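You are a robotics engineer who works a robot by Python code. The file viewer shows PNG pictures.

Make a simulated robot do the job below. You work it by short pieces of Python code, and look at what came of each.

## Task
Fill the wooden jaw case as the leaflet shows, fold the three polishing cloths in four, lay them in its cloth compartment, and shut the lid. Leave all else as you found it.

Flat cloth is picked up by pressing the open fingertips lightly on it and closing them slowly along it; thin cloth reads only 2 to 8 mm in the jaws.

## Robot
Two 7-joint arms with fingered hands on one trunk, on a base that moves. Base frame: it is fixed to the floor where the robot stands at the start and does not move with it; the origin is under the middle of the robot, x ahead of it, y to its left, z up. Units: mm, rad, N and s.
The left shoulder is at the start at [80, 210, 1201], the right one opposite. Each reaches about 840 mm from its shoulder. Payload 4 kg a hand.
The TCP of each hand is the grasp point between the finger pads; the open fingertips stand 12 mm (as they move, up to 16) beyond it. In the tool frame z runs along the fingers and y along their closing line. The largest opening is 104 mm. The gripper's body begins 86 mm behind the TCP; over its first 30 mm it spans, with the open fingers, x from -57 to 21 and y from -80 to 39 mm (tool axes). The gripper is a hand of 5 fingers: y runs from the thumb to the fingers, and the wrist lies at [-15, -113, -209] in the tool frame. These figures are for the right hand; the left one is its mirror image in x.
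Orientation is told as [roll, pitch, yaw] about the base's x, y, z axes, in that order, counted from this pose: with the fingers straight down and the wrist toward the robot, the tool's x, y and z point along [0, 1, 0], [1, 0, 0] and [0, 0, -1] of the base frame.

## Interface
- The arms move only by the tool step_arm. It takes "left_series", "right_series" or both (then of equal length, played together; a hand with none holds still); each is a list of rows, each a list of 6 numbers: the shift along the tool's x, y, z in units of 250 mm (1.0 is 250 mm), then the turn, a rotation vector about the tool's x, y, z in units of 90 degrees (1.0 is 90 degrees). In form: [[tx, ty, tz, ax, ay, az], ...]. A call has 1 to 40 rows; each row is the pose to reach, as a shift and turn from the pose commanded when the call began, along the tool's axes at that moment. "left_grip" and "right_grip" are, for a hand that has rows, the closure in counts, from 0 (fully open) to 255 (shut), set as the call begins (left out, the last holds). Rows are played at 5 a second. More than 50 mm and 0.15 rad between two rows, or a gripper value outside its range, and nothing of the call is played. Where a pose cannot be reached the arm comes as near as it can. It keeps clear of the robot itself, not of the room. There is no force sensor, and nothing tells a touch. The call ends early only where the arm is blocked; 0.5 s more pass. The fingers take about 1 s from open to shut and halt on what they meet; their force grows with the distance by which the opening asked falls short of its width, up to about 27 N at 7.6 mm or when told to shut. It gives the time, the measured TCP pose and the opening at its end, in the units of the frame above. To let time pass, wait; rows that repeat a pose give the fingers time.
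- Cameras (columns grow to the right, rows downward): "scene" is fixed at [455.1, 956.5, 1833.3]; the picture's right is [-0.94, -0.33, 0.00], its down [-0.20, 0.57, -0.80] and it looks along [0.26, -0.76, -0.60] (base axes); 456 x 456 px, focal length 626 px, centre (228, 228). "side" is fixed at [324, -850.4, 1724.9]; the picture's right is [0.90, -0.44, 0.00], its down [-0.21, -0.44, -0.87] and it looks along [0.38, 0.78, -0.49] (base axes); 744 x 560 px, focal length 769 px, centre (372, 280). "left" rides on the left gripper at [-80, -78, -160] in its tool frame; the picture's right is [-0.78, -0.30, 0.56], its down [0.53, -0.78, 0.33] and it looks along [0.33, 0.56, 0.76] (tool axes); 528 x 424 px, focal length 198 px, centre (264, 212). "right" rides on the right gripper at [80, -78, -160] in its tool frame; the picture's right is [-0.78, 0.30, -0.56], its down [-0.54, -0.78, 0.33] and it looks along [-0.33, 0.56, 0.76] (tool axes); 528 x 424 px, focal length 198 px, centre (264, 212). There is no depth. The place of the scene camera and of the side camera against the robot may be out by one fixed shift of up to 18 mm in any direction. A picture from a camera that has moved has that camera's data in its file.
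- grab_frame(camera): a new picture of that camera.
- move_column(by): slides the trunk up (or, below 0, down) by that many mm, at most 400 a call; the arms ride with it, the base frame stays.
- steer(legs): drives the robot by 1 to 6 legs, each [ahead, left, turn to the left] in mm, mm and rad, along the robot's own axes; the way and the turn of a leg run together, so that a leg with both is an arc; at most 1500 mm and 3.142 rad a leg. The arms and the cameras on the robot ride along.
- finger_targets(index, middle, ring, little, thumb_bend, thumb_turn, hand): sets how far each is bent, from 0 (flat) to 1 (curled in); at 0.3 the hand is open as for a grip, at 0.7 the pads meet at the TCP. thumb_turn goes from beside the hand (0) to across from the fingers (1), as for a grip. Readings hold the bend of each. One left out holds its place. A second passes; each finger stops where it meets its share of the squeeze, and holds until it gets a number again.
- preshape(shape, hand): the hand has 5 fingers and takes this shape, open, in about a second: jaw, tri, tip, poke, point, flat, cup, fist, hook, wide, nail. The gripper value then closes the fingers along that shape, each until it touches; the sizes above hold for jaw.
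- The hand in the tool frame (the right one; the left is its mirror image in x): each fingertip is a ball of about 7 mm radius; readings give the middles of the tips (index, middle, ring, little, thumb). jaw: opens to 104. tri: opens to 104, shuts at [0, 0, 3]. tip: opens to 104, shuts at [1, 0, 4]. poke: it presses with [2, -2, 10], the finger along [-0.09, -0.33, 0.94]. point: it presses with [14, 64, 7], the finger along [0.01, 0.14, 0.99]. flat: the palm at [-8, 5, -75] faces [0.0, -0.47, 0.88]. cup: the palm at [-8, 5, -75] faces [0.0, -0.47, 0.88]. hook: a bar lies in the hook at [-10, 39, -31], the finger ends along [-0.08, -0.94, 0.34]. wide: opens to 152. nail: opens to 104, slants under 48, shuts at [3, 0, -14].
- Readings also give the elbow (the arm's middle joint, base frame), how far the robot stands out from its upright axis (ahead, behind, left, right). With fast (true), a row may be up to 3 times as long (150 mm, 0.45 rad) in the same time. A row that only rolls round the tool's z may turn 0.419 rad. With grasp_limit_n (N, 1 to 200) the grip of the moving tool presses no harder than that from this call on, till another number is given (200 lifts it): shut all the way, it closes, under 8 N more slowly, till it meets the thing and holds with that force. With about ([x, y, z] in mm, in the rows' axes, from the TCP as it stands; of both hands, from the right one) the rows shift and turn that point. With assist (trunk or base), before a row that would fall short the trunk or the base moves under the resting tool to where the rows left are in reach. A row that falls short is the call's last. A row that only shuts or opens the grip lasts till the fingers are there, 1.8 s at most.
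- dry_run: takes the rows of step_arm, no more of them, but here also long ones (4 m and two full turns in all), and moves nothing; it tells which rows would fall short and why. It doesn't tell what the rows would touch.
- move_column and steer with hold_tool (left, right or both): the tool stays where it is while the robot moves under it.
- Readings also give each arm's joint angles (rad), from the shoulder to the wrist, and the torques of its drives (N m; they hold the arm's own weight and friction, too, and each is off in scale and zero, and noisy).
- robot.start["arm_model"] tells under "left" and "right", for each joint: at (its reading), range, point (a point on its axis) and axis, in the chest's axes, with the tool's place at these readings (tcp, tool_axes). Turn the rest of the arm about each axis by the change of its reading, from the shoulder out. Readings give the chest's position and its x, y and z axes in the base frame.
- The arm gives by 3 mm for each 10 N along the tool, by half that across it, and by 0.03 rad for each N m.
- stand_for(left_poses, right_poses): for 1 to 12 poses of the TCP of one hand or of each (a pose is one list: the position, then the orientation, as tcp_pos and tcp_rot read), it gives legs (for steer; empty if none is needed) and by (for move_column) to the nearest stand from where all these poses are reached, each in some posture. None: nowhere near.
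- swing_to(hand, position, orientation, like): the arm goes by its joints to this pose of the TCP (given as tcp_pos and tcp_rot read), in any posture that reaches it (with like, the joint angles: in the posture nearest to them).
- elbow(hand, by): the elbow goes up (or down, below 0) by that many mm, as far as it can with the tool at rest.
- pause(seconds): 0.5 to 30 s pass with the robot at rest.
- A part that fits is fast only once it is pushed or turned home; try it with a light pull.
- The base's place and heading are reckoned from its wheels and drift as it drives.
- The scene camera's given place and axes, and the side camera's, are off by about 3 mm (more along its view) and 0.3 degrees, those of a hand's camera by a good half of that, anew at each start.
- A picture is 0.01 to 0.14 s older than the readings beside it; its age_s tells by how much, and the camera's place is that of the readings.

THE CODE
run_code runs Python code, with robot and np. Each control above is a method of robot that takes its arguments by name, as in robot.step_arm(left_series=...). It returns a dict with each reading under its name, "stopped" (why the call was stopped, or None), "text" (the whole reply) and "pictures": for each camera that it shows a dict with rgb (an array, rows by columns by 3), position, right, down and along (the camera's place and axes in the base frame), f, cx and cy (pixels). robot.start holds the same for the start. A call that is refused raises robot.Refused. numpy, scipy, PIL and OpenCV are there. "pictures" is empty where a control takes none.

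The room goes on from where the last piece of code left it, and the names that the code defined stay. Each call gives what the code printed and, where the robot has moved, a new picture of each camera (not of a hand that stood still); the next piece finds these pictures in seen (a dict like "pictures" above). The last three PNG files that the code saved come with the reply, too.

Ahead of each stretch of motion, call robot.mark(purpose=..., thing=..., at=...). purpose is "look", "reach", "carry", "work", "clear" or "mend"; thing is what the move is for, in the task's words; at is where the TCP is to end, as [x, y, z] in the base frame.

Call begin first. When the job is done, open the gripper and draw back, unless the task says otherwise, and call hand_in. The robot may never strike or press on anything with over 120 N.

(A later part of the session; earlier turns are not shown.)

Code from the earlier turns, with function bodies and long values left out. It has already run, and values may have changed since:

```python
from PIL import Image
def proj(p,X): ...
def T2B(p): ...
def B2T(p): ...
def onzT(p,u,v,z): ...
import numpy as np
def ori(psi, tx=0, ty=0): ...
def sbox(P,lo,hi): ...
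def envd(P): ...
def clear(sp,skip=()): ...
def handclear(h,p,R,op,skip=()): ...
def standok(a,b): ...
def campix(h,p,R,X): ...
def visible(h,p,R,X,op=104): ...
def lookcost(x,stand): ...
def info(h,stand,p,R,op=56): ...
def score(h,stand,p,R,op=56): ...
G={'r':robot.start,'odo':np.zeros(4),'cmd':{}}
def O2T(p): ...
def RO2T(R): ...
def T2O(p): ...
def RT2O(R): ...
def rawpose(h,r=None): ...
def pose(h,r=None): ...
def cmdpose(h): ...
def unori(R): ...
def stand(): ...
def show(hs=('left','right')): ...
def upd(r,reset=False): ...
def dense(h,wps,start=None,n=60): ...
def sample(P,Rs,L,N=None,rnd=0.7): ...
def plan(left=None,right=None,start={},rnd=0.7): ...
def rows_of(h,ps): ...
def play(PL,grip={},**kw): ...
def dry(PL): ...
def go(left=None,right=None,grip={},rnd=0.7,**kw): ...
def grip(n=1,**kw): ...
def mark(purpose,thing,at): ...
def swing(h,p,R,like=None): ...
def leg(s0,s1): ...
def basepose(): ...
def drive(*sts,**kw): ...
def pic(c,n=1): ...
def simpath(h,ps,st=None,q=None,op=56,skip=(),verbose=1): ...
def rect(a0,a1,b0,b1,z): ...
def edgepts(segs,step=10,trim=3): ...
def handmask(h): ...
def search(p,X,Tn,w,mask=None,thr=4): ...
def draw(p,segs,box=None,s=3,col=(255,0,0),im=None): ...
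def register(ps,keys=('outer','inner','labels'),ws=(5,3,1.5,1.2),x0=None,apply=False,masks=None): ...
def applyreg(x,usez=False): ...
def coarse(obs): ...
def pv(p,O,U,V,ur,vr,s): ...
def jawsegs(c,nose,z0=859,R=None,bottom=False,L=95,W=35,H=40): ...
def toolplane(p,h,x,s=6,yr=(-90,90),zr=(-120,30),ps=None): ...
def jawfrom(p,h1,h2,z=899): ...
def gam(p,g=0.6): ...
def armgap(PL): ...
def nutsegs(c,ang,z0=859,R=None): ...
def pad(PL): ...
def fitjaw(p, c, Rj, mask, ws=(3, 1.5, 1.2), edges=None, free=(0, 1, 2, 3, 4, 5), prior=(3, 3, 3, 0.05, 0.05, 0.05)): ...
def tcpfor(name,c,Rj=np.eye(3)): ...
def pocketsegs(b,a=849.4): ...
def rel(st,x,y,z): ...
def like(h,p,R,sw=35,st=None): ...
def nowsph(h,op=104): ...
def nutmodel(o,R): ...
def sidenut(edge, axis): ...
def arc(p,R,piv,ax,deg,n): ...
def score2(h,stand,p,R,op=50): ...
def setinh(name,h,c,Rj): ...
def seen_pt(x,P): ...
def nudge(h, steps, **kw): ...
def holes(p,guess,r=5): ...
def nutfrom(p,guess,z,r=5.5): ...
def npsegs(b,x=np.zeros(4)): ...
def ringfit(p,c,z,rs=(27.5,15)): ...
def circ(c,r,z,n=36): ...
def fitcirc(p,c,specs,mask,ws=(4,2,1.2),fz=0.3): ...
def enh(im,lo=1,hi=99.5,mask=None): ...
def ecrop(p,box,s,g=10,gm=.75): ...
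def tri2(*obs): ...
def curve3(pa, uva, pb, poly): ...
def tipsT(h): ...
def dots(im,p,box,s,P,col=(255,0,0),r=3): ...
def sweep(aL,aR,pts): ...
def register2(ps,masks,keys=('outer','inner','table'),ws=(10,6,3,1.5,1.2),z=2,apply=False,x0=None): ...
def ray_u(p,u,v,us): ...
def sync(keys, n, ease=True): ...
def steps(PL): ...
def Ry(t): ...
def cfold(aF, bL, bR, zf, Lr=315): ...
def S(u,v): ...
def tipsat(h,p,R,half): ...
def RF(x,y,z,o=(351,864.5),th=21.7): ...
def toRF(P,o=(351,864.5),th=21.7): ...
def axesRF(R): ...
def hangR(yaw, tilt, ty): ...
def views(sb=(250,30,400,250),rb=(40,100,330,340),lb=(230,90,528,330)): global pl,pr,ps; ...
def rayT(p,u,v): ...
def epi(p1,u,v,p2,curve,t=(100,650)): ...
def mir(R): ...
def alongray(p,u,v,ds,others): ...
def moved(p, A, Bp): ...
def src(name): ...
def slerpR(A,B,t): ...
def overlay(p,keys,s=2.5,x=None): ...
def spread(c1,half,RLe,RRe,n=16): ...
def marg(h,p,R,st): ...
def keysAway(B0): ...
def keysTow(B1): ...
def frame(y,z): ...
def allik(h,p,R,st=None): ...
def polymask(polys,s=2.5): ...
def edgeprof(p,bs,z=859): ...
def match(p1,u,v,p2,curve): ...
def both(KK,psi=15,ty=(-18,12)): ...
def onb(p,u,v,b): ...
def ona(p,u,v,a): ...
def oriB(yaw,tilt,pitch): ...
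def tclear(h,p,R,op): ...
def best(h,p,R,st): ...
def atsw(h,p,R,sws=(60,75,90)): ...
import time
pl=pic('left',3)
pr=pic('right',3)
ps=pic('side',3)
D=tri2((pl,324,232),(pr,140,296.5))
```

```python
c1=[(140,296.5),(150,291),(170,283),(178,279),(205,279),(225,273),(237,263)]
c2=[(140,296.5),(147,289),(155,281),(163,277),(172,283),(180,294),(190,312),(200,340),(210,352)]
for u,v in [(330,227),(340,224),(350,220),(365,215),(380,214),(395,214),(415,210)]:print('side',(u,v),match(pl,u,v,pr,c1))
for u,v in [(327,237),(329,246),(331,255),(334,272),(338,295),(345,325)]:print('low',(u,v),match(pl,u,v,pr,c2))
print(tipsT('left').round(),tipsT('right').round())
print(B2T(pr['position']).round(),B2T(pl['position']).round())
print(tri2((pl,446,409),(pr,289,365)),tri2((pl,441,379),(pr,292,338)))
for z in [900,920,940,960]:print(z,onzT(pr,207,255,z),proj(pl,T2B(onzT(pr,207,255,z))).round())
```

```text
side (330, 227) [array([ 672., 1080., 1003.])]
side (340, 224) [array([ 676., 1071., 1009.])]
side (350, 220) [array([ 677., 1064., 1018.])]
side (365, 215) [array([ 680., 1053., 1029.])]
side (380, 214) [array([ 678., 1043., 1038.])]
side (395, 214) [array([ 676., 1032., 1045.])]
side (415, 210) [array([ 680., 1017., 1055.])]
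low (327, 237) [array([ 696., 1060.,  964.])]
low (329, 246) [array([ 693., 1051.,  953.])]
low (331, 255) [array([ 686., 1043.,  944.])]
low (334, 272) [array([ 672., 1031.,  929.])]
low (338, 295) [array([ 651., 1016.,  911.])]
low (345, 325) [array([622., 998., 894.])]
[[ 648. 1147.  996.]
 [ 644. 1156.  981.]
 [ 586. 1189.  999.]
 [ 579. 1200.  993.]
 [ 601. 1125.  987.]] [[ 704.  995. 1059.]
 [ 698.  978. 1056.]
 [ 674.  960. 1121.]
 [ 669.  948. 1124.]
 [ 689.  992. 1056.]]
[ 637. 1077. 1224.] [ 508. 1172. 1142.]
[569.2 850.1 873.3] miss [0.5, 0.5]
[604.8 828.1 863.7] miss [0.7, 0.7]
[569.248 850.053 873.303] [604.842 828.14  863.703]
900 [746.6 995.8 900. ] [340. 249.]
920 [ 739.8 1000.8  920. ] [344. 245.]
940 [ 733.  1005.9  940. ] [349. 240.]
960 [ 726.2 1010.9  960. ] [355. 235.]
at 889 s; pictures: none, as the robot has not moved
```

```python
def rayT(p,u,v):
    d=np.array(p['along'])+(u-p['cx'])/p['f']*np.array(p['right'])+(v-p['cy'])/p['f']*np.array(p['down']);o=np.array(p['position'],float)
    oT=B2T(o);dT=B2T(o+d*100)-oT;return oT,dT/np.linalg.norm(dT)
o,d1=rayT(pr,140,296.5)
for uv in[(148,289),(155,284.5),(165,280)]:
    o,d2=rayT(pr,*uv);n=np.cross(d1,d2);n/=np.linalg.norm(n);print(uv,n.round(2))
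RL=ori(27,-6,-55);print(RL.round(2))
pg=np.array([683,1061,992.])
p0,R0=cmdpose('left');print(p0)
PL=plan(left=[(np.array([662,1103,1000.]),RL,.5),(pg,RL,.35)])
steps(PL);simpath('left',PL['left'],op=38);print(armgap({'left':PL['left'],'right':[cmdpose('right')]}))
for p,R in PL['left']:
    t=tipsat('left',p,R,25);print(p.round(),((t-D)@np.array([.87,.47,.14])).round(),((t-D)@np.array([.47,-.88,0])).round())
```

```text
(148, 289) [-0.66 -0.74 -0.12]
(155, 284.5) [-0.73 -0.67 -0.13]
(165, 280) [-0.8  -0.59 -0.14]
[[-0.26  0.85  0.46]
 [ 0.51  0.53 -0.68]
 [-0.82  0.06 -0.57]]
[ 622. 1140.  990.]
left max mm 19.6 max rad 0.012
left rows 8 clear (114.0, 'table', 13, 0) margin (0.57, 1, 0) end sw 9 [ 0.86  0.25 -0.62  1.9   0.57 -1.02  0.74]
[124, 110, 93, 79, 72, 64, 58, 56]
[ 626. 1136.  991.] [ 10.   9. -40.] [-58. -68. -61.]
[ 638. 1125.  994.] [ 16.  15. -34.] [-42. -53. -46.]
[ 652. 1112.  998.] [ 23.  21. -28.] [-25. -35. -27.]
[ 663. 1099.  999.] [ 27.  25. -24.] [ -8. -19. -11.]
[ 670. 1087.  997.] [ 27.  25. -24.] [ 5. -5.  3.]
[ 676. 1075.  995.] [ 26.  24. -25.] [19.  8. 17.]
[ 681. 1065.  993.] [ 25.  23. -25.] [30. 20. 28.]
[ 683. 1061.  992.] [ 25.  23. -26.] [34. 24. 32.]
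at 889 s; pictures: none, as the robot has not moved
```

```python
RL=ori(32,-6,-55)
pg=np.array([685,1062,992.])
PL=plan(left=[(np.array([659,1101,998.]),RL,.5),(pg,RL,.35)])
steps(PL);simpath('left',PL['left'],op=38);print(armgap({'left':PL['left'],'right':[cmdpose('right')]}))
mark('reach','brown cloth corner',pg)
play(PL);show(['left'])
pl=pic('left',2);pr=pic('right',2)
ecrop(pl,(210,170,400,340),5).save('a.png');ecrop(pr,(90,200,290,375),5).save('b.png');print(tipsT('left').round())
```

```text
left max mm 19.4 max rad 0.043
left rows 8 clear (113.8, 'table', 13, 0) margin (0.55, 1, 0) end sw 9 [ 0.88  0.23 -0.69  1.93  0.43 -0.99  0.88]
[124, 106, 87, 72, 63, 56, 51, 50]
left joints allow a turn about the tool's z of: [3.665, -2.094]
t 891.1 stopped None stand [ 119.   863.1   -2.  1221.6]
left [ 683.5 1061.8  993.1] [ 31.4  -6.4 -55.1] open 37.3 tri q [1.061, 0.272, -0.913, 1.93, 0.44, -0.958, 0.937] elb [ 226. 1138.  930.]
[[ 708. 1070. 1000.]
 [ 703. 1079.  985.]
 [ 642. 1105. 1003.]
 [ 633. 1115.  998.]
 [ 663. 1043.  991.]]
at 891 s; pictures: scene, left, side, a.png, b.png
```

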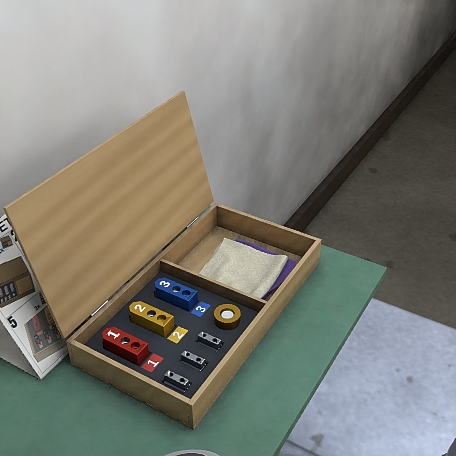

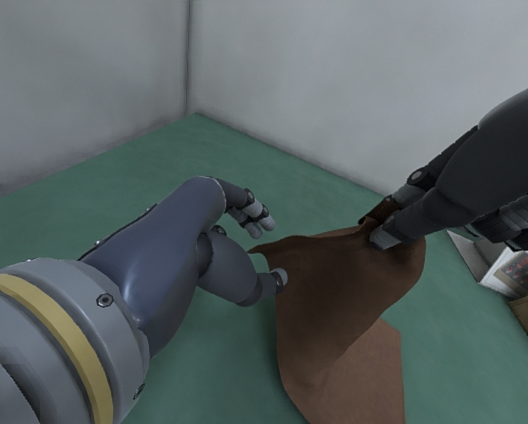

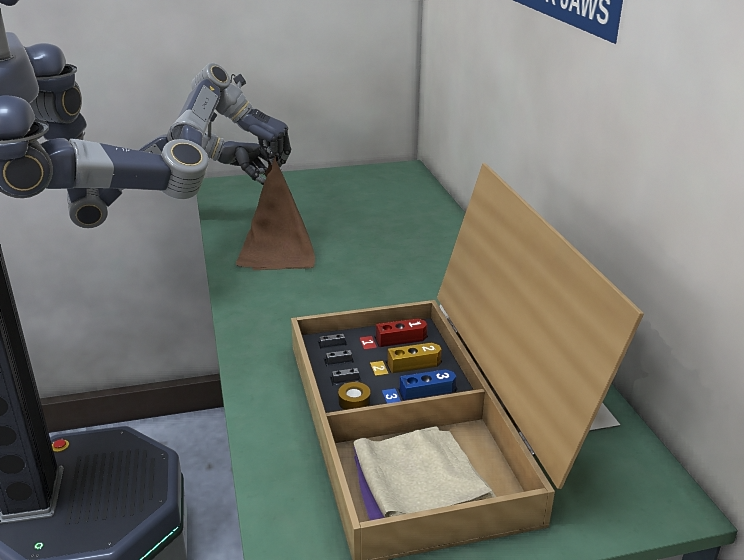

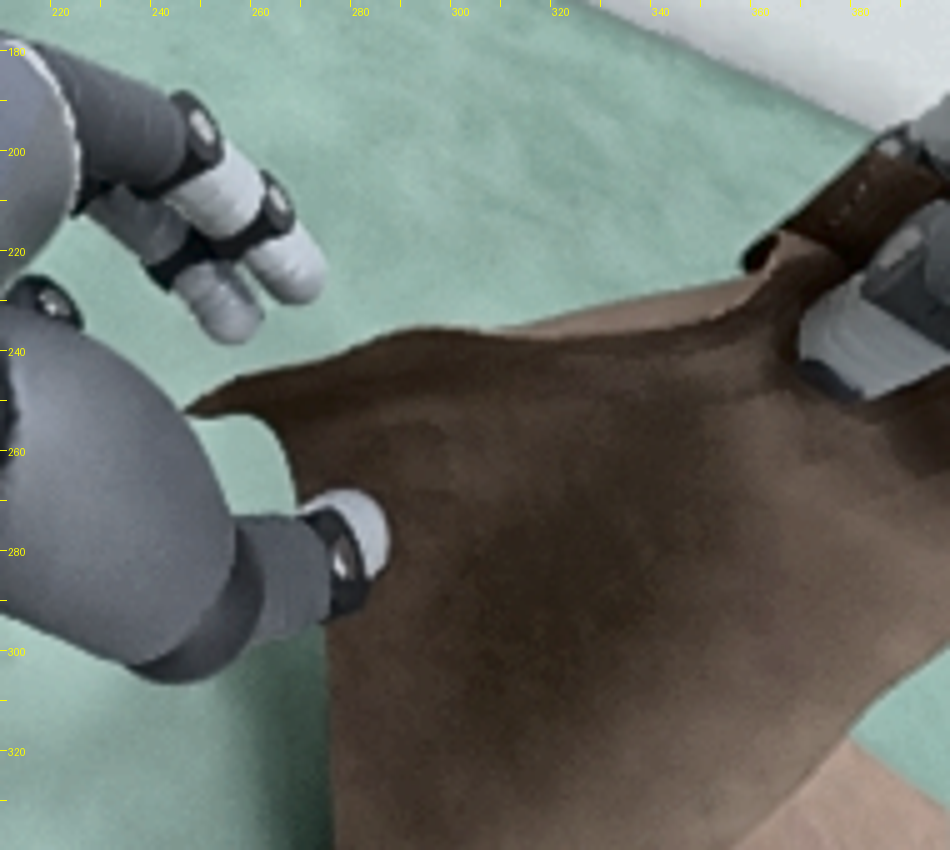

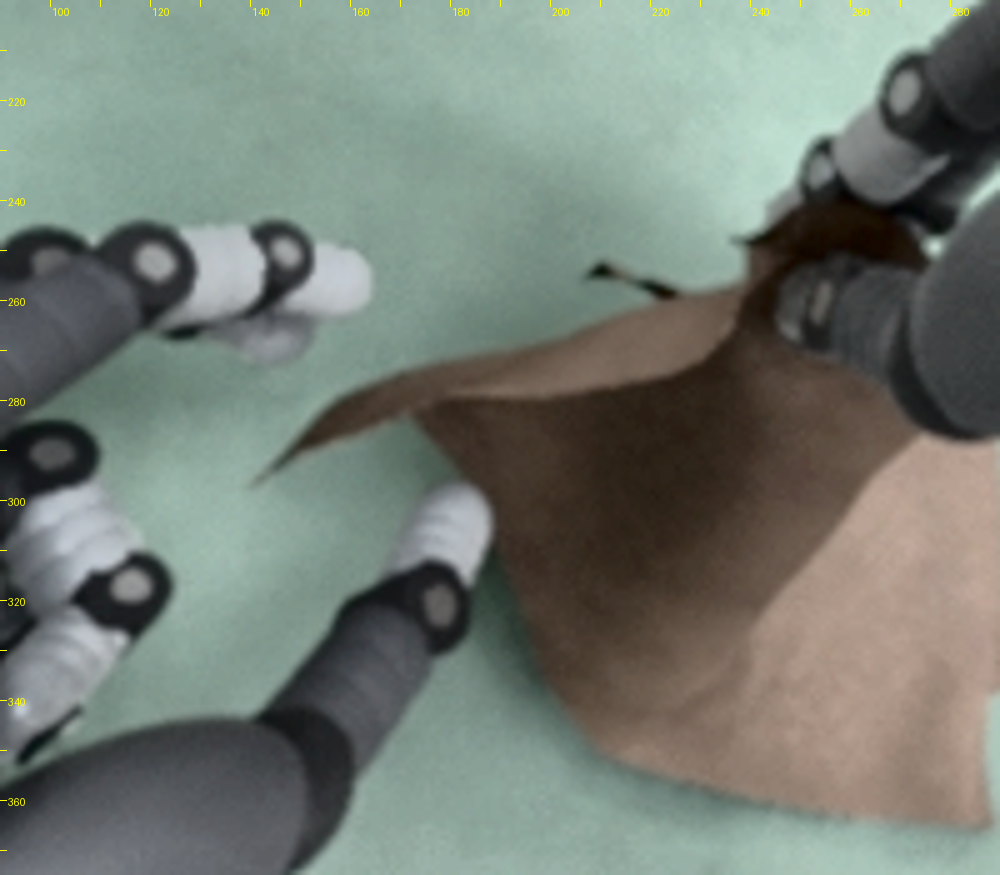

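```python
p0,R0=cmdpose('left');p1=p0+np.array([1.5,-4,1.5])
mark('reach','brown cloth corner',p1)
play({'left':[(p0+(p1-p0)*t,R0) for t in(.6,1,1,1)]},{'left':255},grasp_limit_n=200);show(['left'])
pl=pic('left',2);pr=pic('right',2)
ecrop(pl,(210,170,400,340),5).save('a.png');ecrop(pr,(90,200,290,375),5).save('b.png');print(tipsT('left').round())
```

```text
left joints allow a turn about the tool's z of: [3.665, -2.094]
t 892.3 stopped None stand [ 119.1  863.    -2.  1221.6]
left [ 685.9 1058.2  994.1] [ 31.4  -6.4 -55.1] open 7.1 tri q [1.045, 0.278, -0.915, 1.929, 0.422, -0.955, 0.958] elb [ 228. 1137.  930.]
[[ 699. 1057. 1000.]
 [ 693. 1066.  985.]
 [ 644. 1101. 1004.]
 [ 636. 1111.  999.]
 [ 678. 1049.  991.]]
at 894 s; pictures: scene, left, side, a.png, b.png
```

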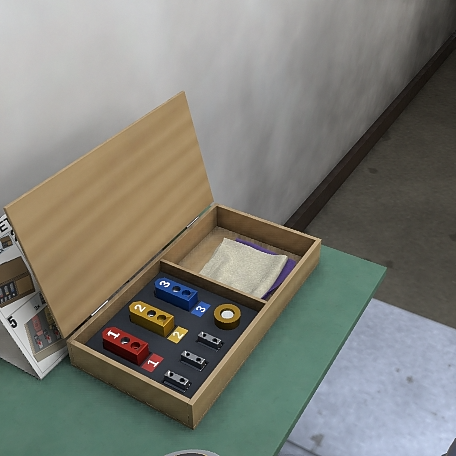

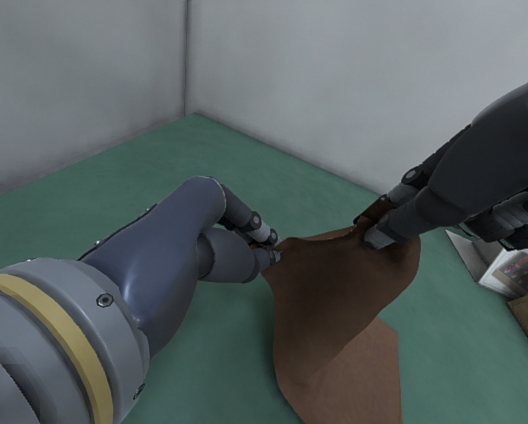

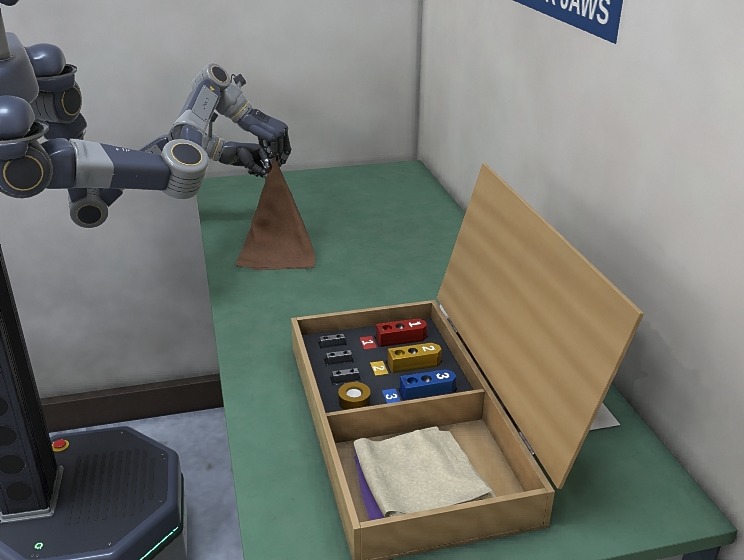

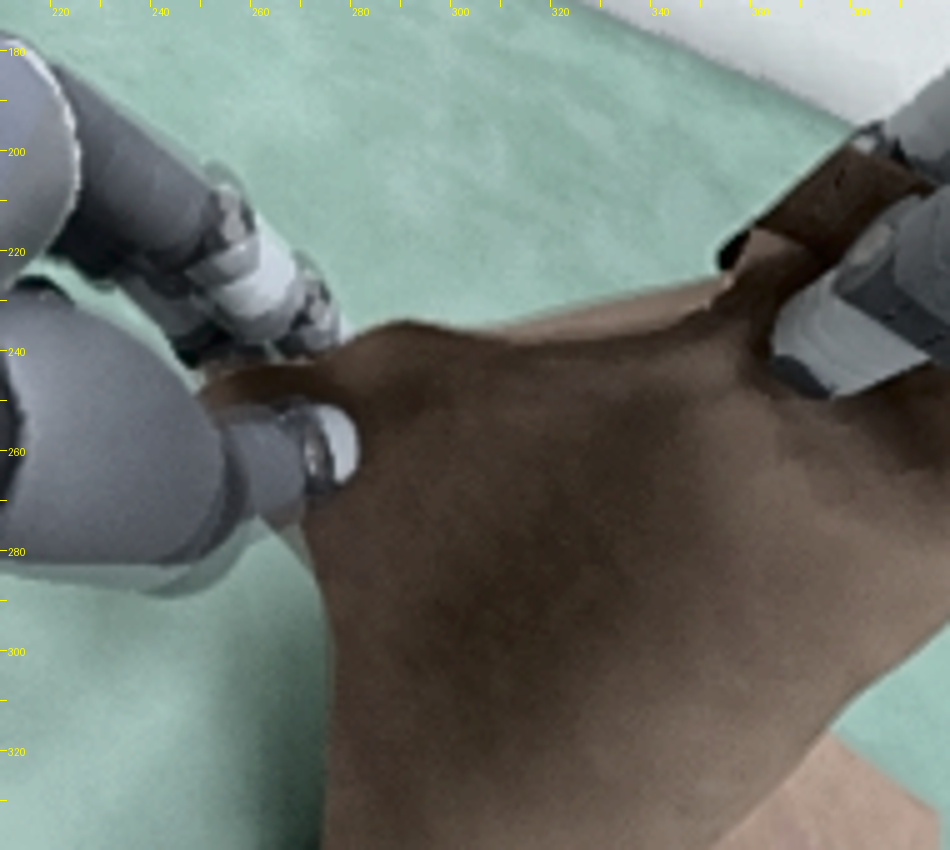

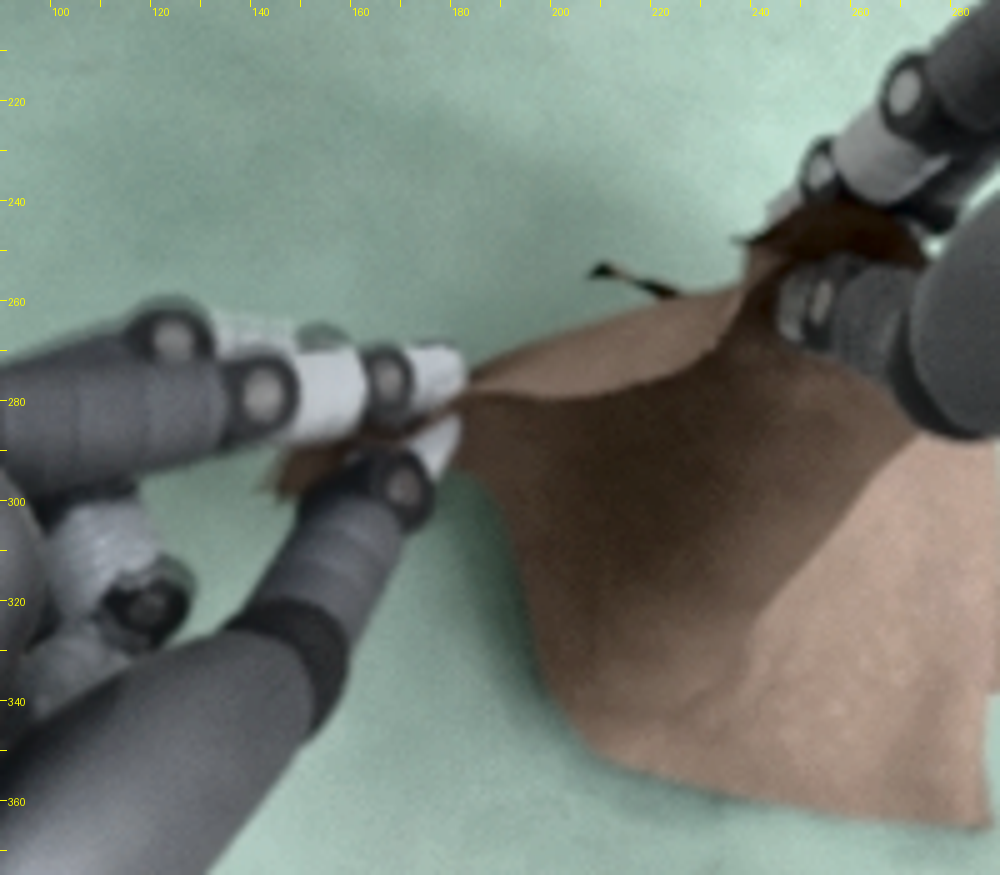

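```python
print(G['r']['left_opening'])
pL,RL=cmdpose('left');pR,RR=cmdpose('right')
KL=[(pL,RL),(pL+[0,2,6],RL),(np.array([684,1066,1050.]),ori(27,-8,-50)),(np.array([676,1055,1140.]),ori(18,-14,-38)),(np.array([668,1030,1225.]),ori(8,-19,-24)),(np.array([664,1010,1285.]),ori(0,-22,-12))]
KR=[(pR,RR),(pR+[0,-12,14],RR),(np.array([690,915,1100.]),ori(-18,-6,18)),(np.array([675,850,1085.]),ori(-8,-5,32)),(np.array([660,810,1050.]),ori(3,-4,45)),(np.array([650,795,1020.]),ori(10,-3,55))]
PL=sync({'left':KL,'right':KR},22)
steps(PL);simpath('left',PL['left'],op=10);simpath('right',PL['right'],op=38);print(armgap(PL));dry(PL)
```

```text
7.1
left max mm 27.3 max rad 0.079
right max mm 20.0 max rad 0.086
left rows 22 clear (115.4, 'wall2', 35, 17) margin (0.26, 6, 21) end sw 51 [ 0.64  1.56 -0.67  1.79  0.88 -1.75  0.88]
right rows 22 clear (143.0, 'table', 13, 21) margin (0.26, 6, 4) end sw 33 [ 0.76  0.7  -0.96  1.63  1.26 -1.07  0.49]
[48, 49, 52, 55, 59, 64, 64, 67, 75, 87, 104, 125, 150, 176, 201, 225, 245, 262, 275, 284, 293, 300]
['every row is in reach']
at 894 s; pictures: scene, side
```

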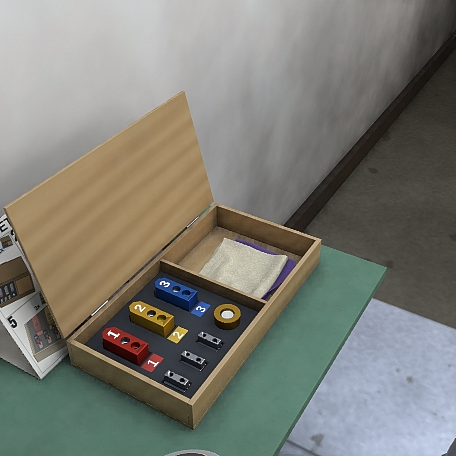

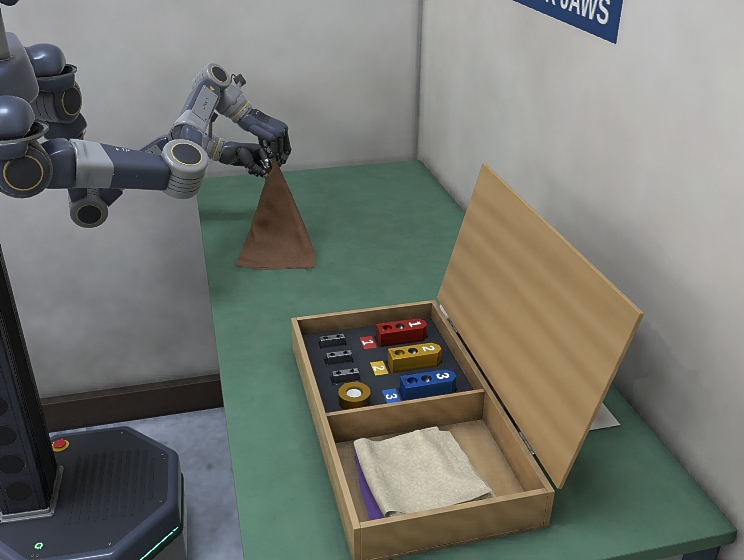

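```python
PL2={h:[cmdpose(h)]*2+v for h,v in PL.items()}
mark('carry','brown cloth',KL[-1][0])
play(PL2,{'right':160,'left':255});show()
time.sleep(2.5)
pl=pic('left',2);pr=pic('right',2);ps=pic('side',2)
Image.fromarray(gam(pl,.8)['rgb']).resize((1056,848),Image.LANCZOS).save('a.png')
Image.fromarray(gam(pr,.8)['rgb']).resize((1056,848),Image.LANCZOS).save('b.png')
ecrop(ps,(150,0,400,300),4).save('c.png')
```

```text
left joints allow a turn about the tool's z of: [2.269, -0.698] | right joints allow a turn about the tool's z of: [2.793, -2.094]
t 900.9 stopped None stand [ 120.   862.1   -2.  1219.5]
left [ 662.7 1008.8 1285.6] [ -0.2 -21.9 -12.1] open 0.1 tri q [0.642, 1.583, -0.67, 1.778, 0.897, -1.74, 0.894] elb [ 442. 1248. 1206.]
right [ 648.6  793.7 1018.4] [10.6 -3.5 55. ] open 40.1 tri q [0.689, 0.644, -0.824, 1.637, 1.213, -1.148, 0.463] elb [308. 529. 969.]
at 904 s; pictures: scene, right, left, side, a.png, b.png, c.png
```

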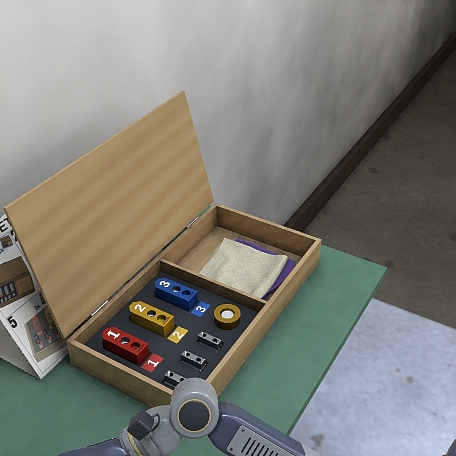

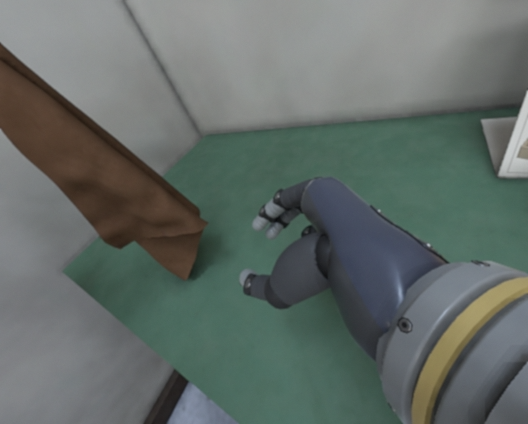

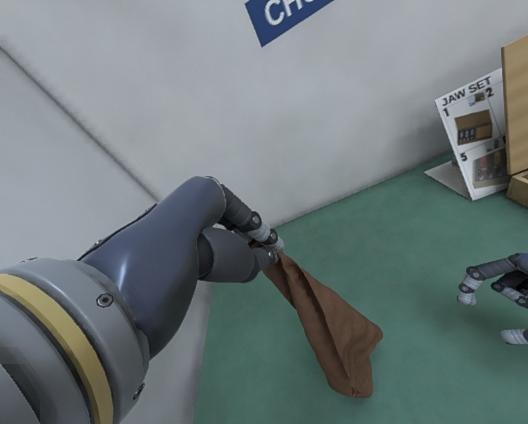

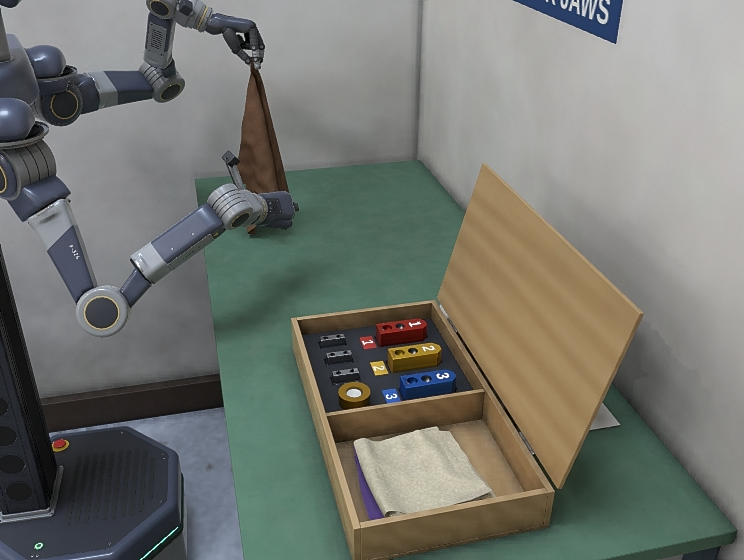

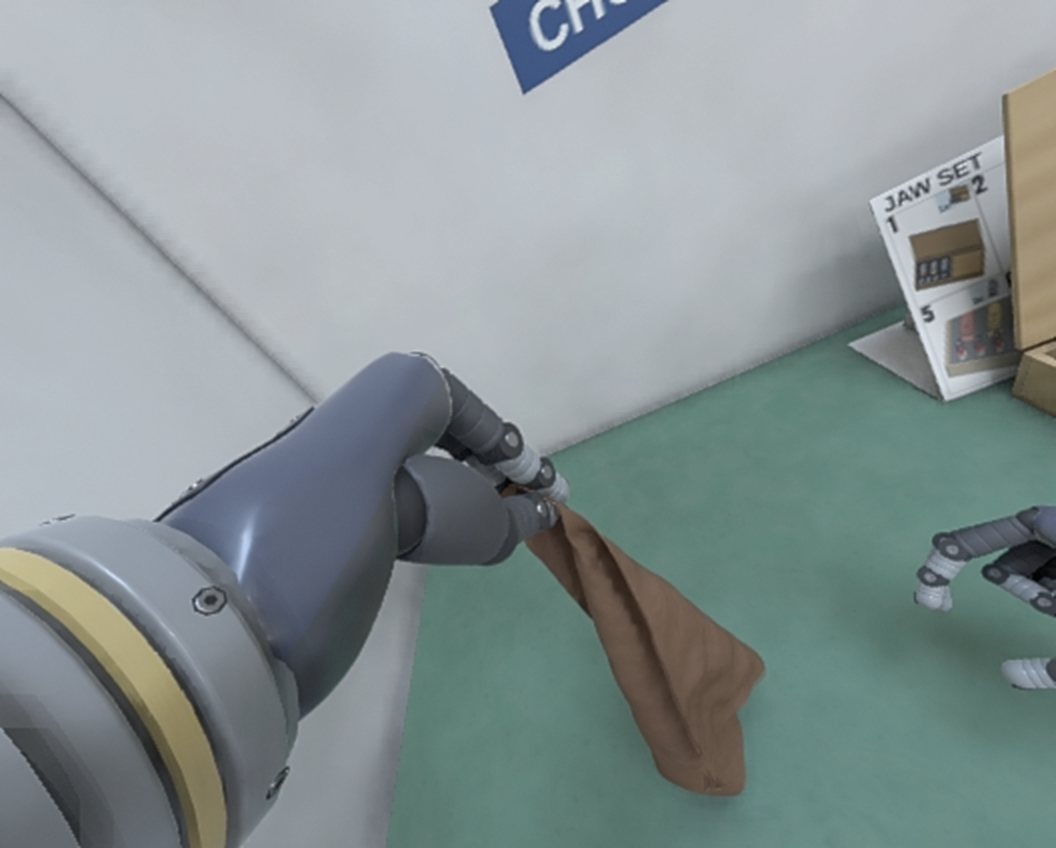

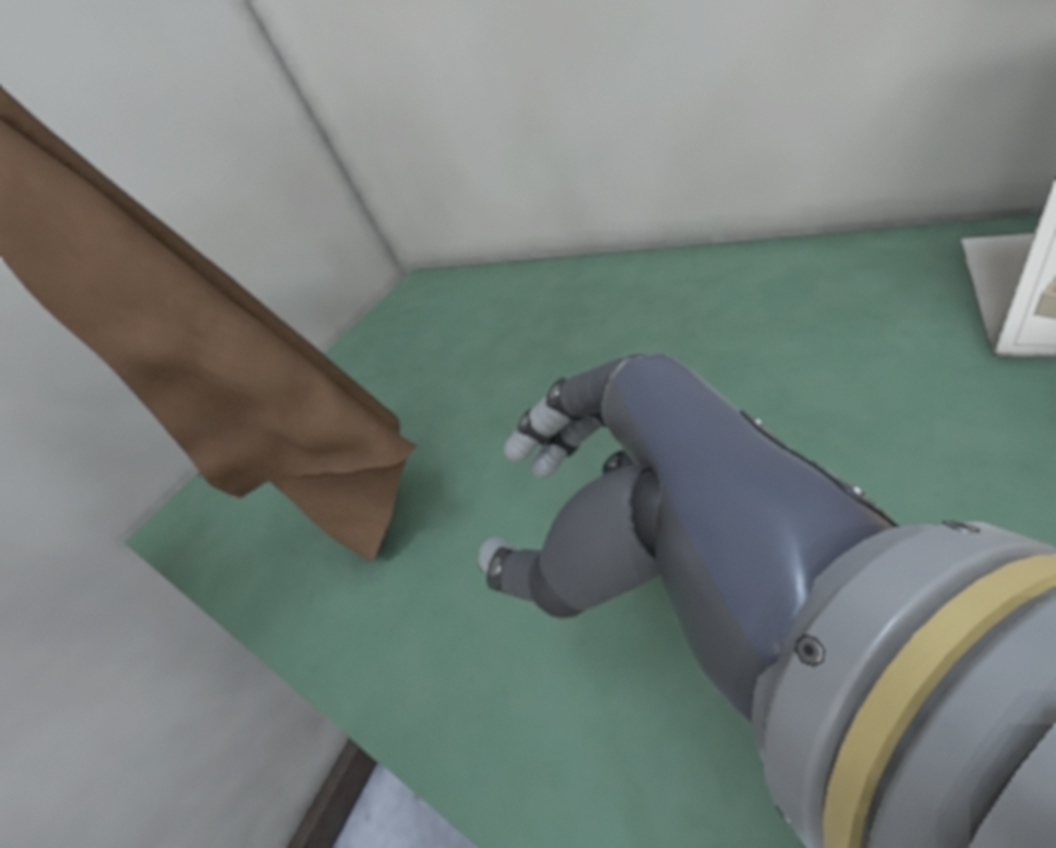

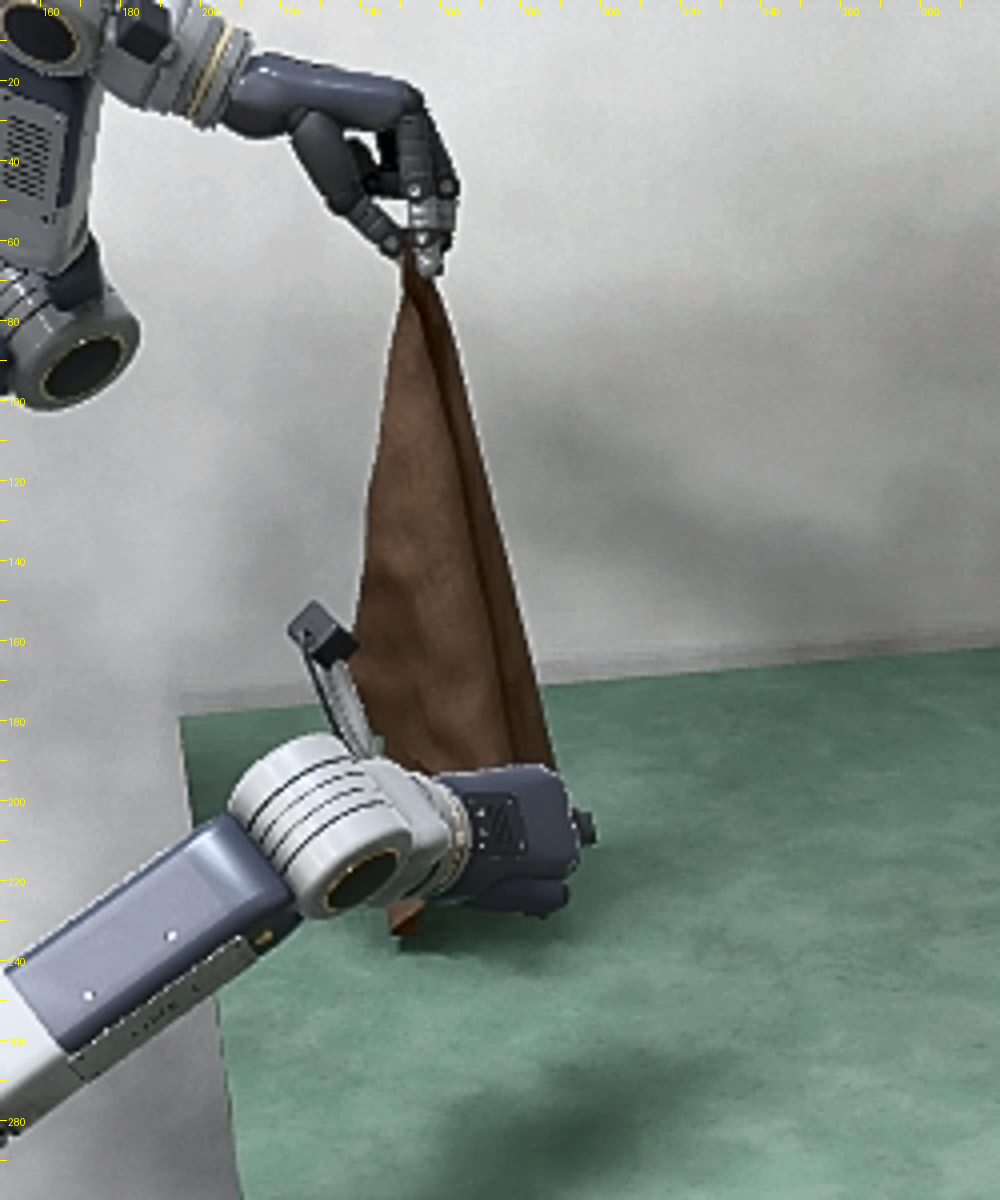

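```python
ecrop(pl,(255,235,405,410),6).save('a.png');ecrop(pr,(40,120,230,295),6).save('b.png')
print(tri2((pl,383,335),(pr,208,222.5)))
```

```text
[681.6 930.6 971.4] miss [9.1, 9.1]
[681.634 930.584 971.412]
at 904 s; pictures: a.png, b.png
```

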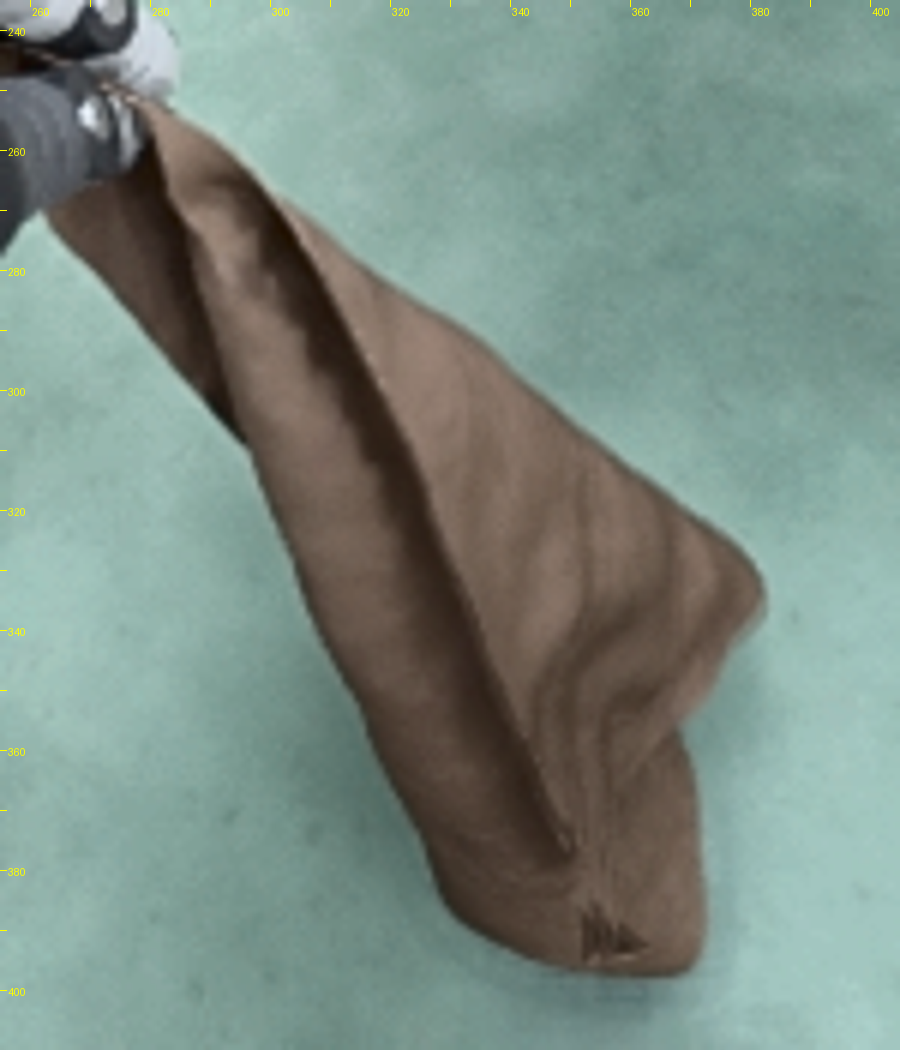

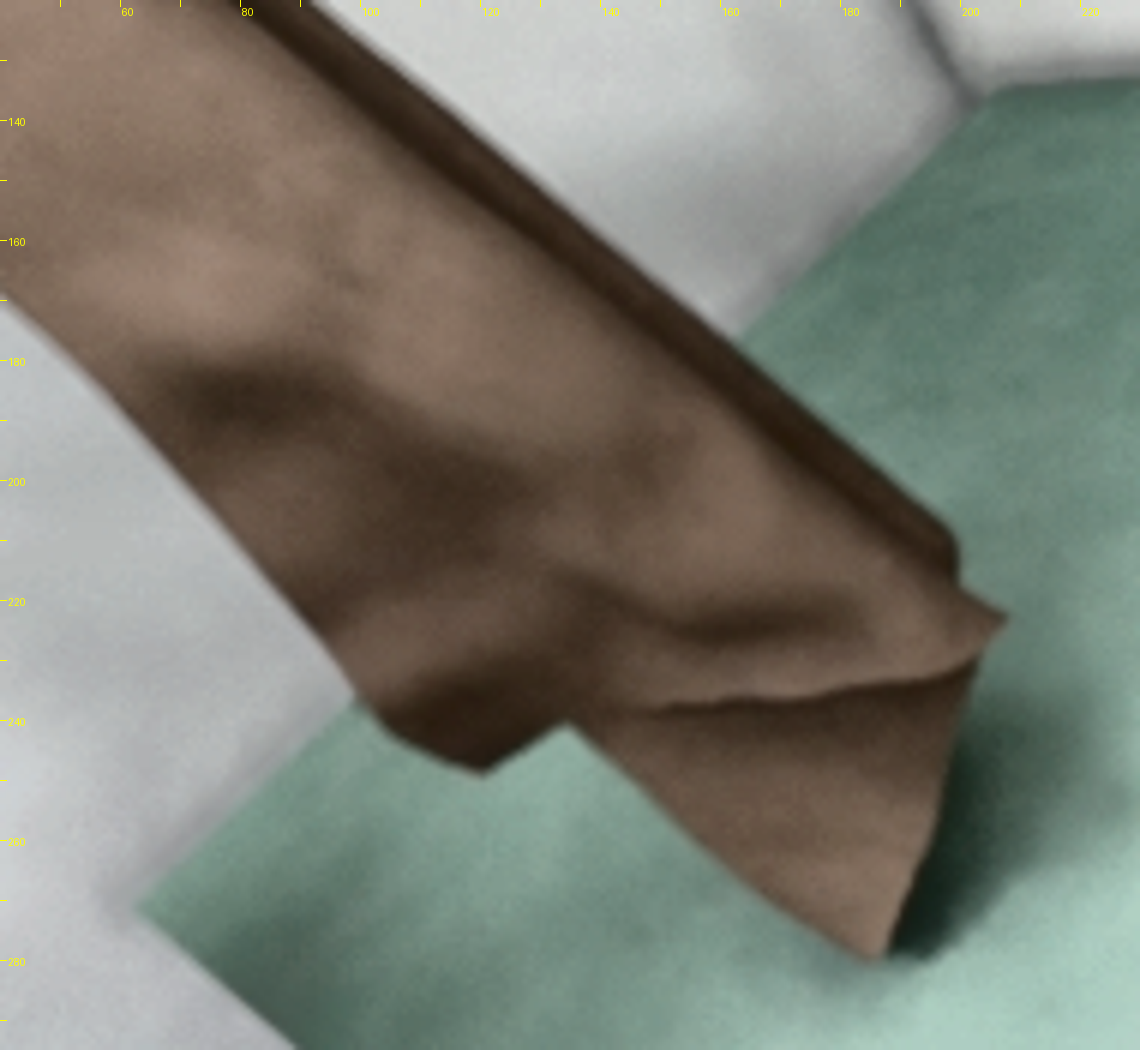

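```python
pl=pic('left',1);pr=pic('right',1);ps=pic('side',1);pl=pic('left',3);pr=pic('right',3);ps=pic('side',3)
def epi(p1,u,v,p2,ds):
    o,d=rayT(p1,u,v)
    for s in ds:
        X=o+d*s;print(' ',s,X.round(),[proj(p,T2B(X)).round().astype(int).tolist() for p in p2])
for uv in[(208,222.5),(199,210),(186,280),(120,249)]:
    print(uv);epi(pr,*uv,[pl,ps],range(260,460,25))
ecrop(pl,(255,235,405,410),6,gm=.6).save('a.png');ecrop(pr,(0,30,230,295),4).save('b.png')
```

```text
(208, 222.5)
  260 [ 668.  883. 1014.] [[413, 321], [273, 198]]
  285 [676. 900. 999.] [[399, 322], [276, 201]]
  310 [685. 918. 983.] [[387, 323], [279, 204]]
  335 [694. 936. 968.] [[375, 324], [282, 206]]
  360 [702. 954. 953.] [[365, 325], [284, 209]]
  385 [711. 971. 937.] [[356, 326], [287, 211]]
  410 [719. 989. 922.] [[347, 326], [290, 214]]
  435 [ 728. 1007.  907.] [[340, 327], [292, 216]]
(199, 210)
  260 [ 674.  892. 1030.] [[404, 315], [274, 190]]
  285 [ 683.  911. 1016.] [[390, 316], [277, 192]]
  310 [ 692.  930. 1002.] [[377, 317], [281, 194]]
  335 [701. 948. 988.] [[365, 317], [284, 196]]
  360 [710. 967. 974.] [[355, 318], [286, 198]]
  385 [719. 986. 960.] [[345, 319], [289, 200]]
  410 [ 728. 1004.  946.] [[336, 319], [292, 202]]
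  435 [ 738. 1023.  933.] [[328, 320], [295, 204]]
(186, 280)
  260 [600. 881. 991.] [[447, 377], [244, 211]]
  285 [602. 899. 973.] [[432, 381], [245, 214]]
  310 [604. 916. 955.] [[419, 384], [245, 218]]
  335 [606. 934. 938.] [[407, 387], [246, 222]]
  360 [609. 952. 920.] [[395, 389], [247, 225]]
  385 [611. 969. 903.] [[385, 392], [247, 229]]
  410 [613. 987. 885.] [[376, 394], [248, 232]]
  435 [ 615. 1004.  867.] [[367, 396], [249, 235]]
(120, 249)
  260 [ 593.  926. 1051.] [[415, 381], [237, 179]]
  285 [ 594.  948. 1039.] [[397, 385], [237, 180]]
  310 [ 596.  970. 1027.] [[381, 389], [237, 182]]
  335 [ 597.  992. 1016.] [[365, 392], [237, 183]]
  360 [ 598. 1014. 1004.] [[351, 395], [237, 184]]
  385 [ 600. 1036.  992.] [[339, 398], [237, 185]]
  410 [ 601. 1058.  980.] [[327, 401], [238, 186]]
  435 [ 603. 1081.  969.] [[316, 403], [238, 187]]
at 904 s; pictures: a.png, b.png
```

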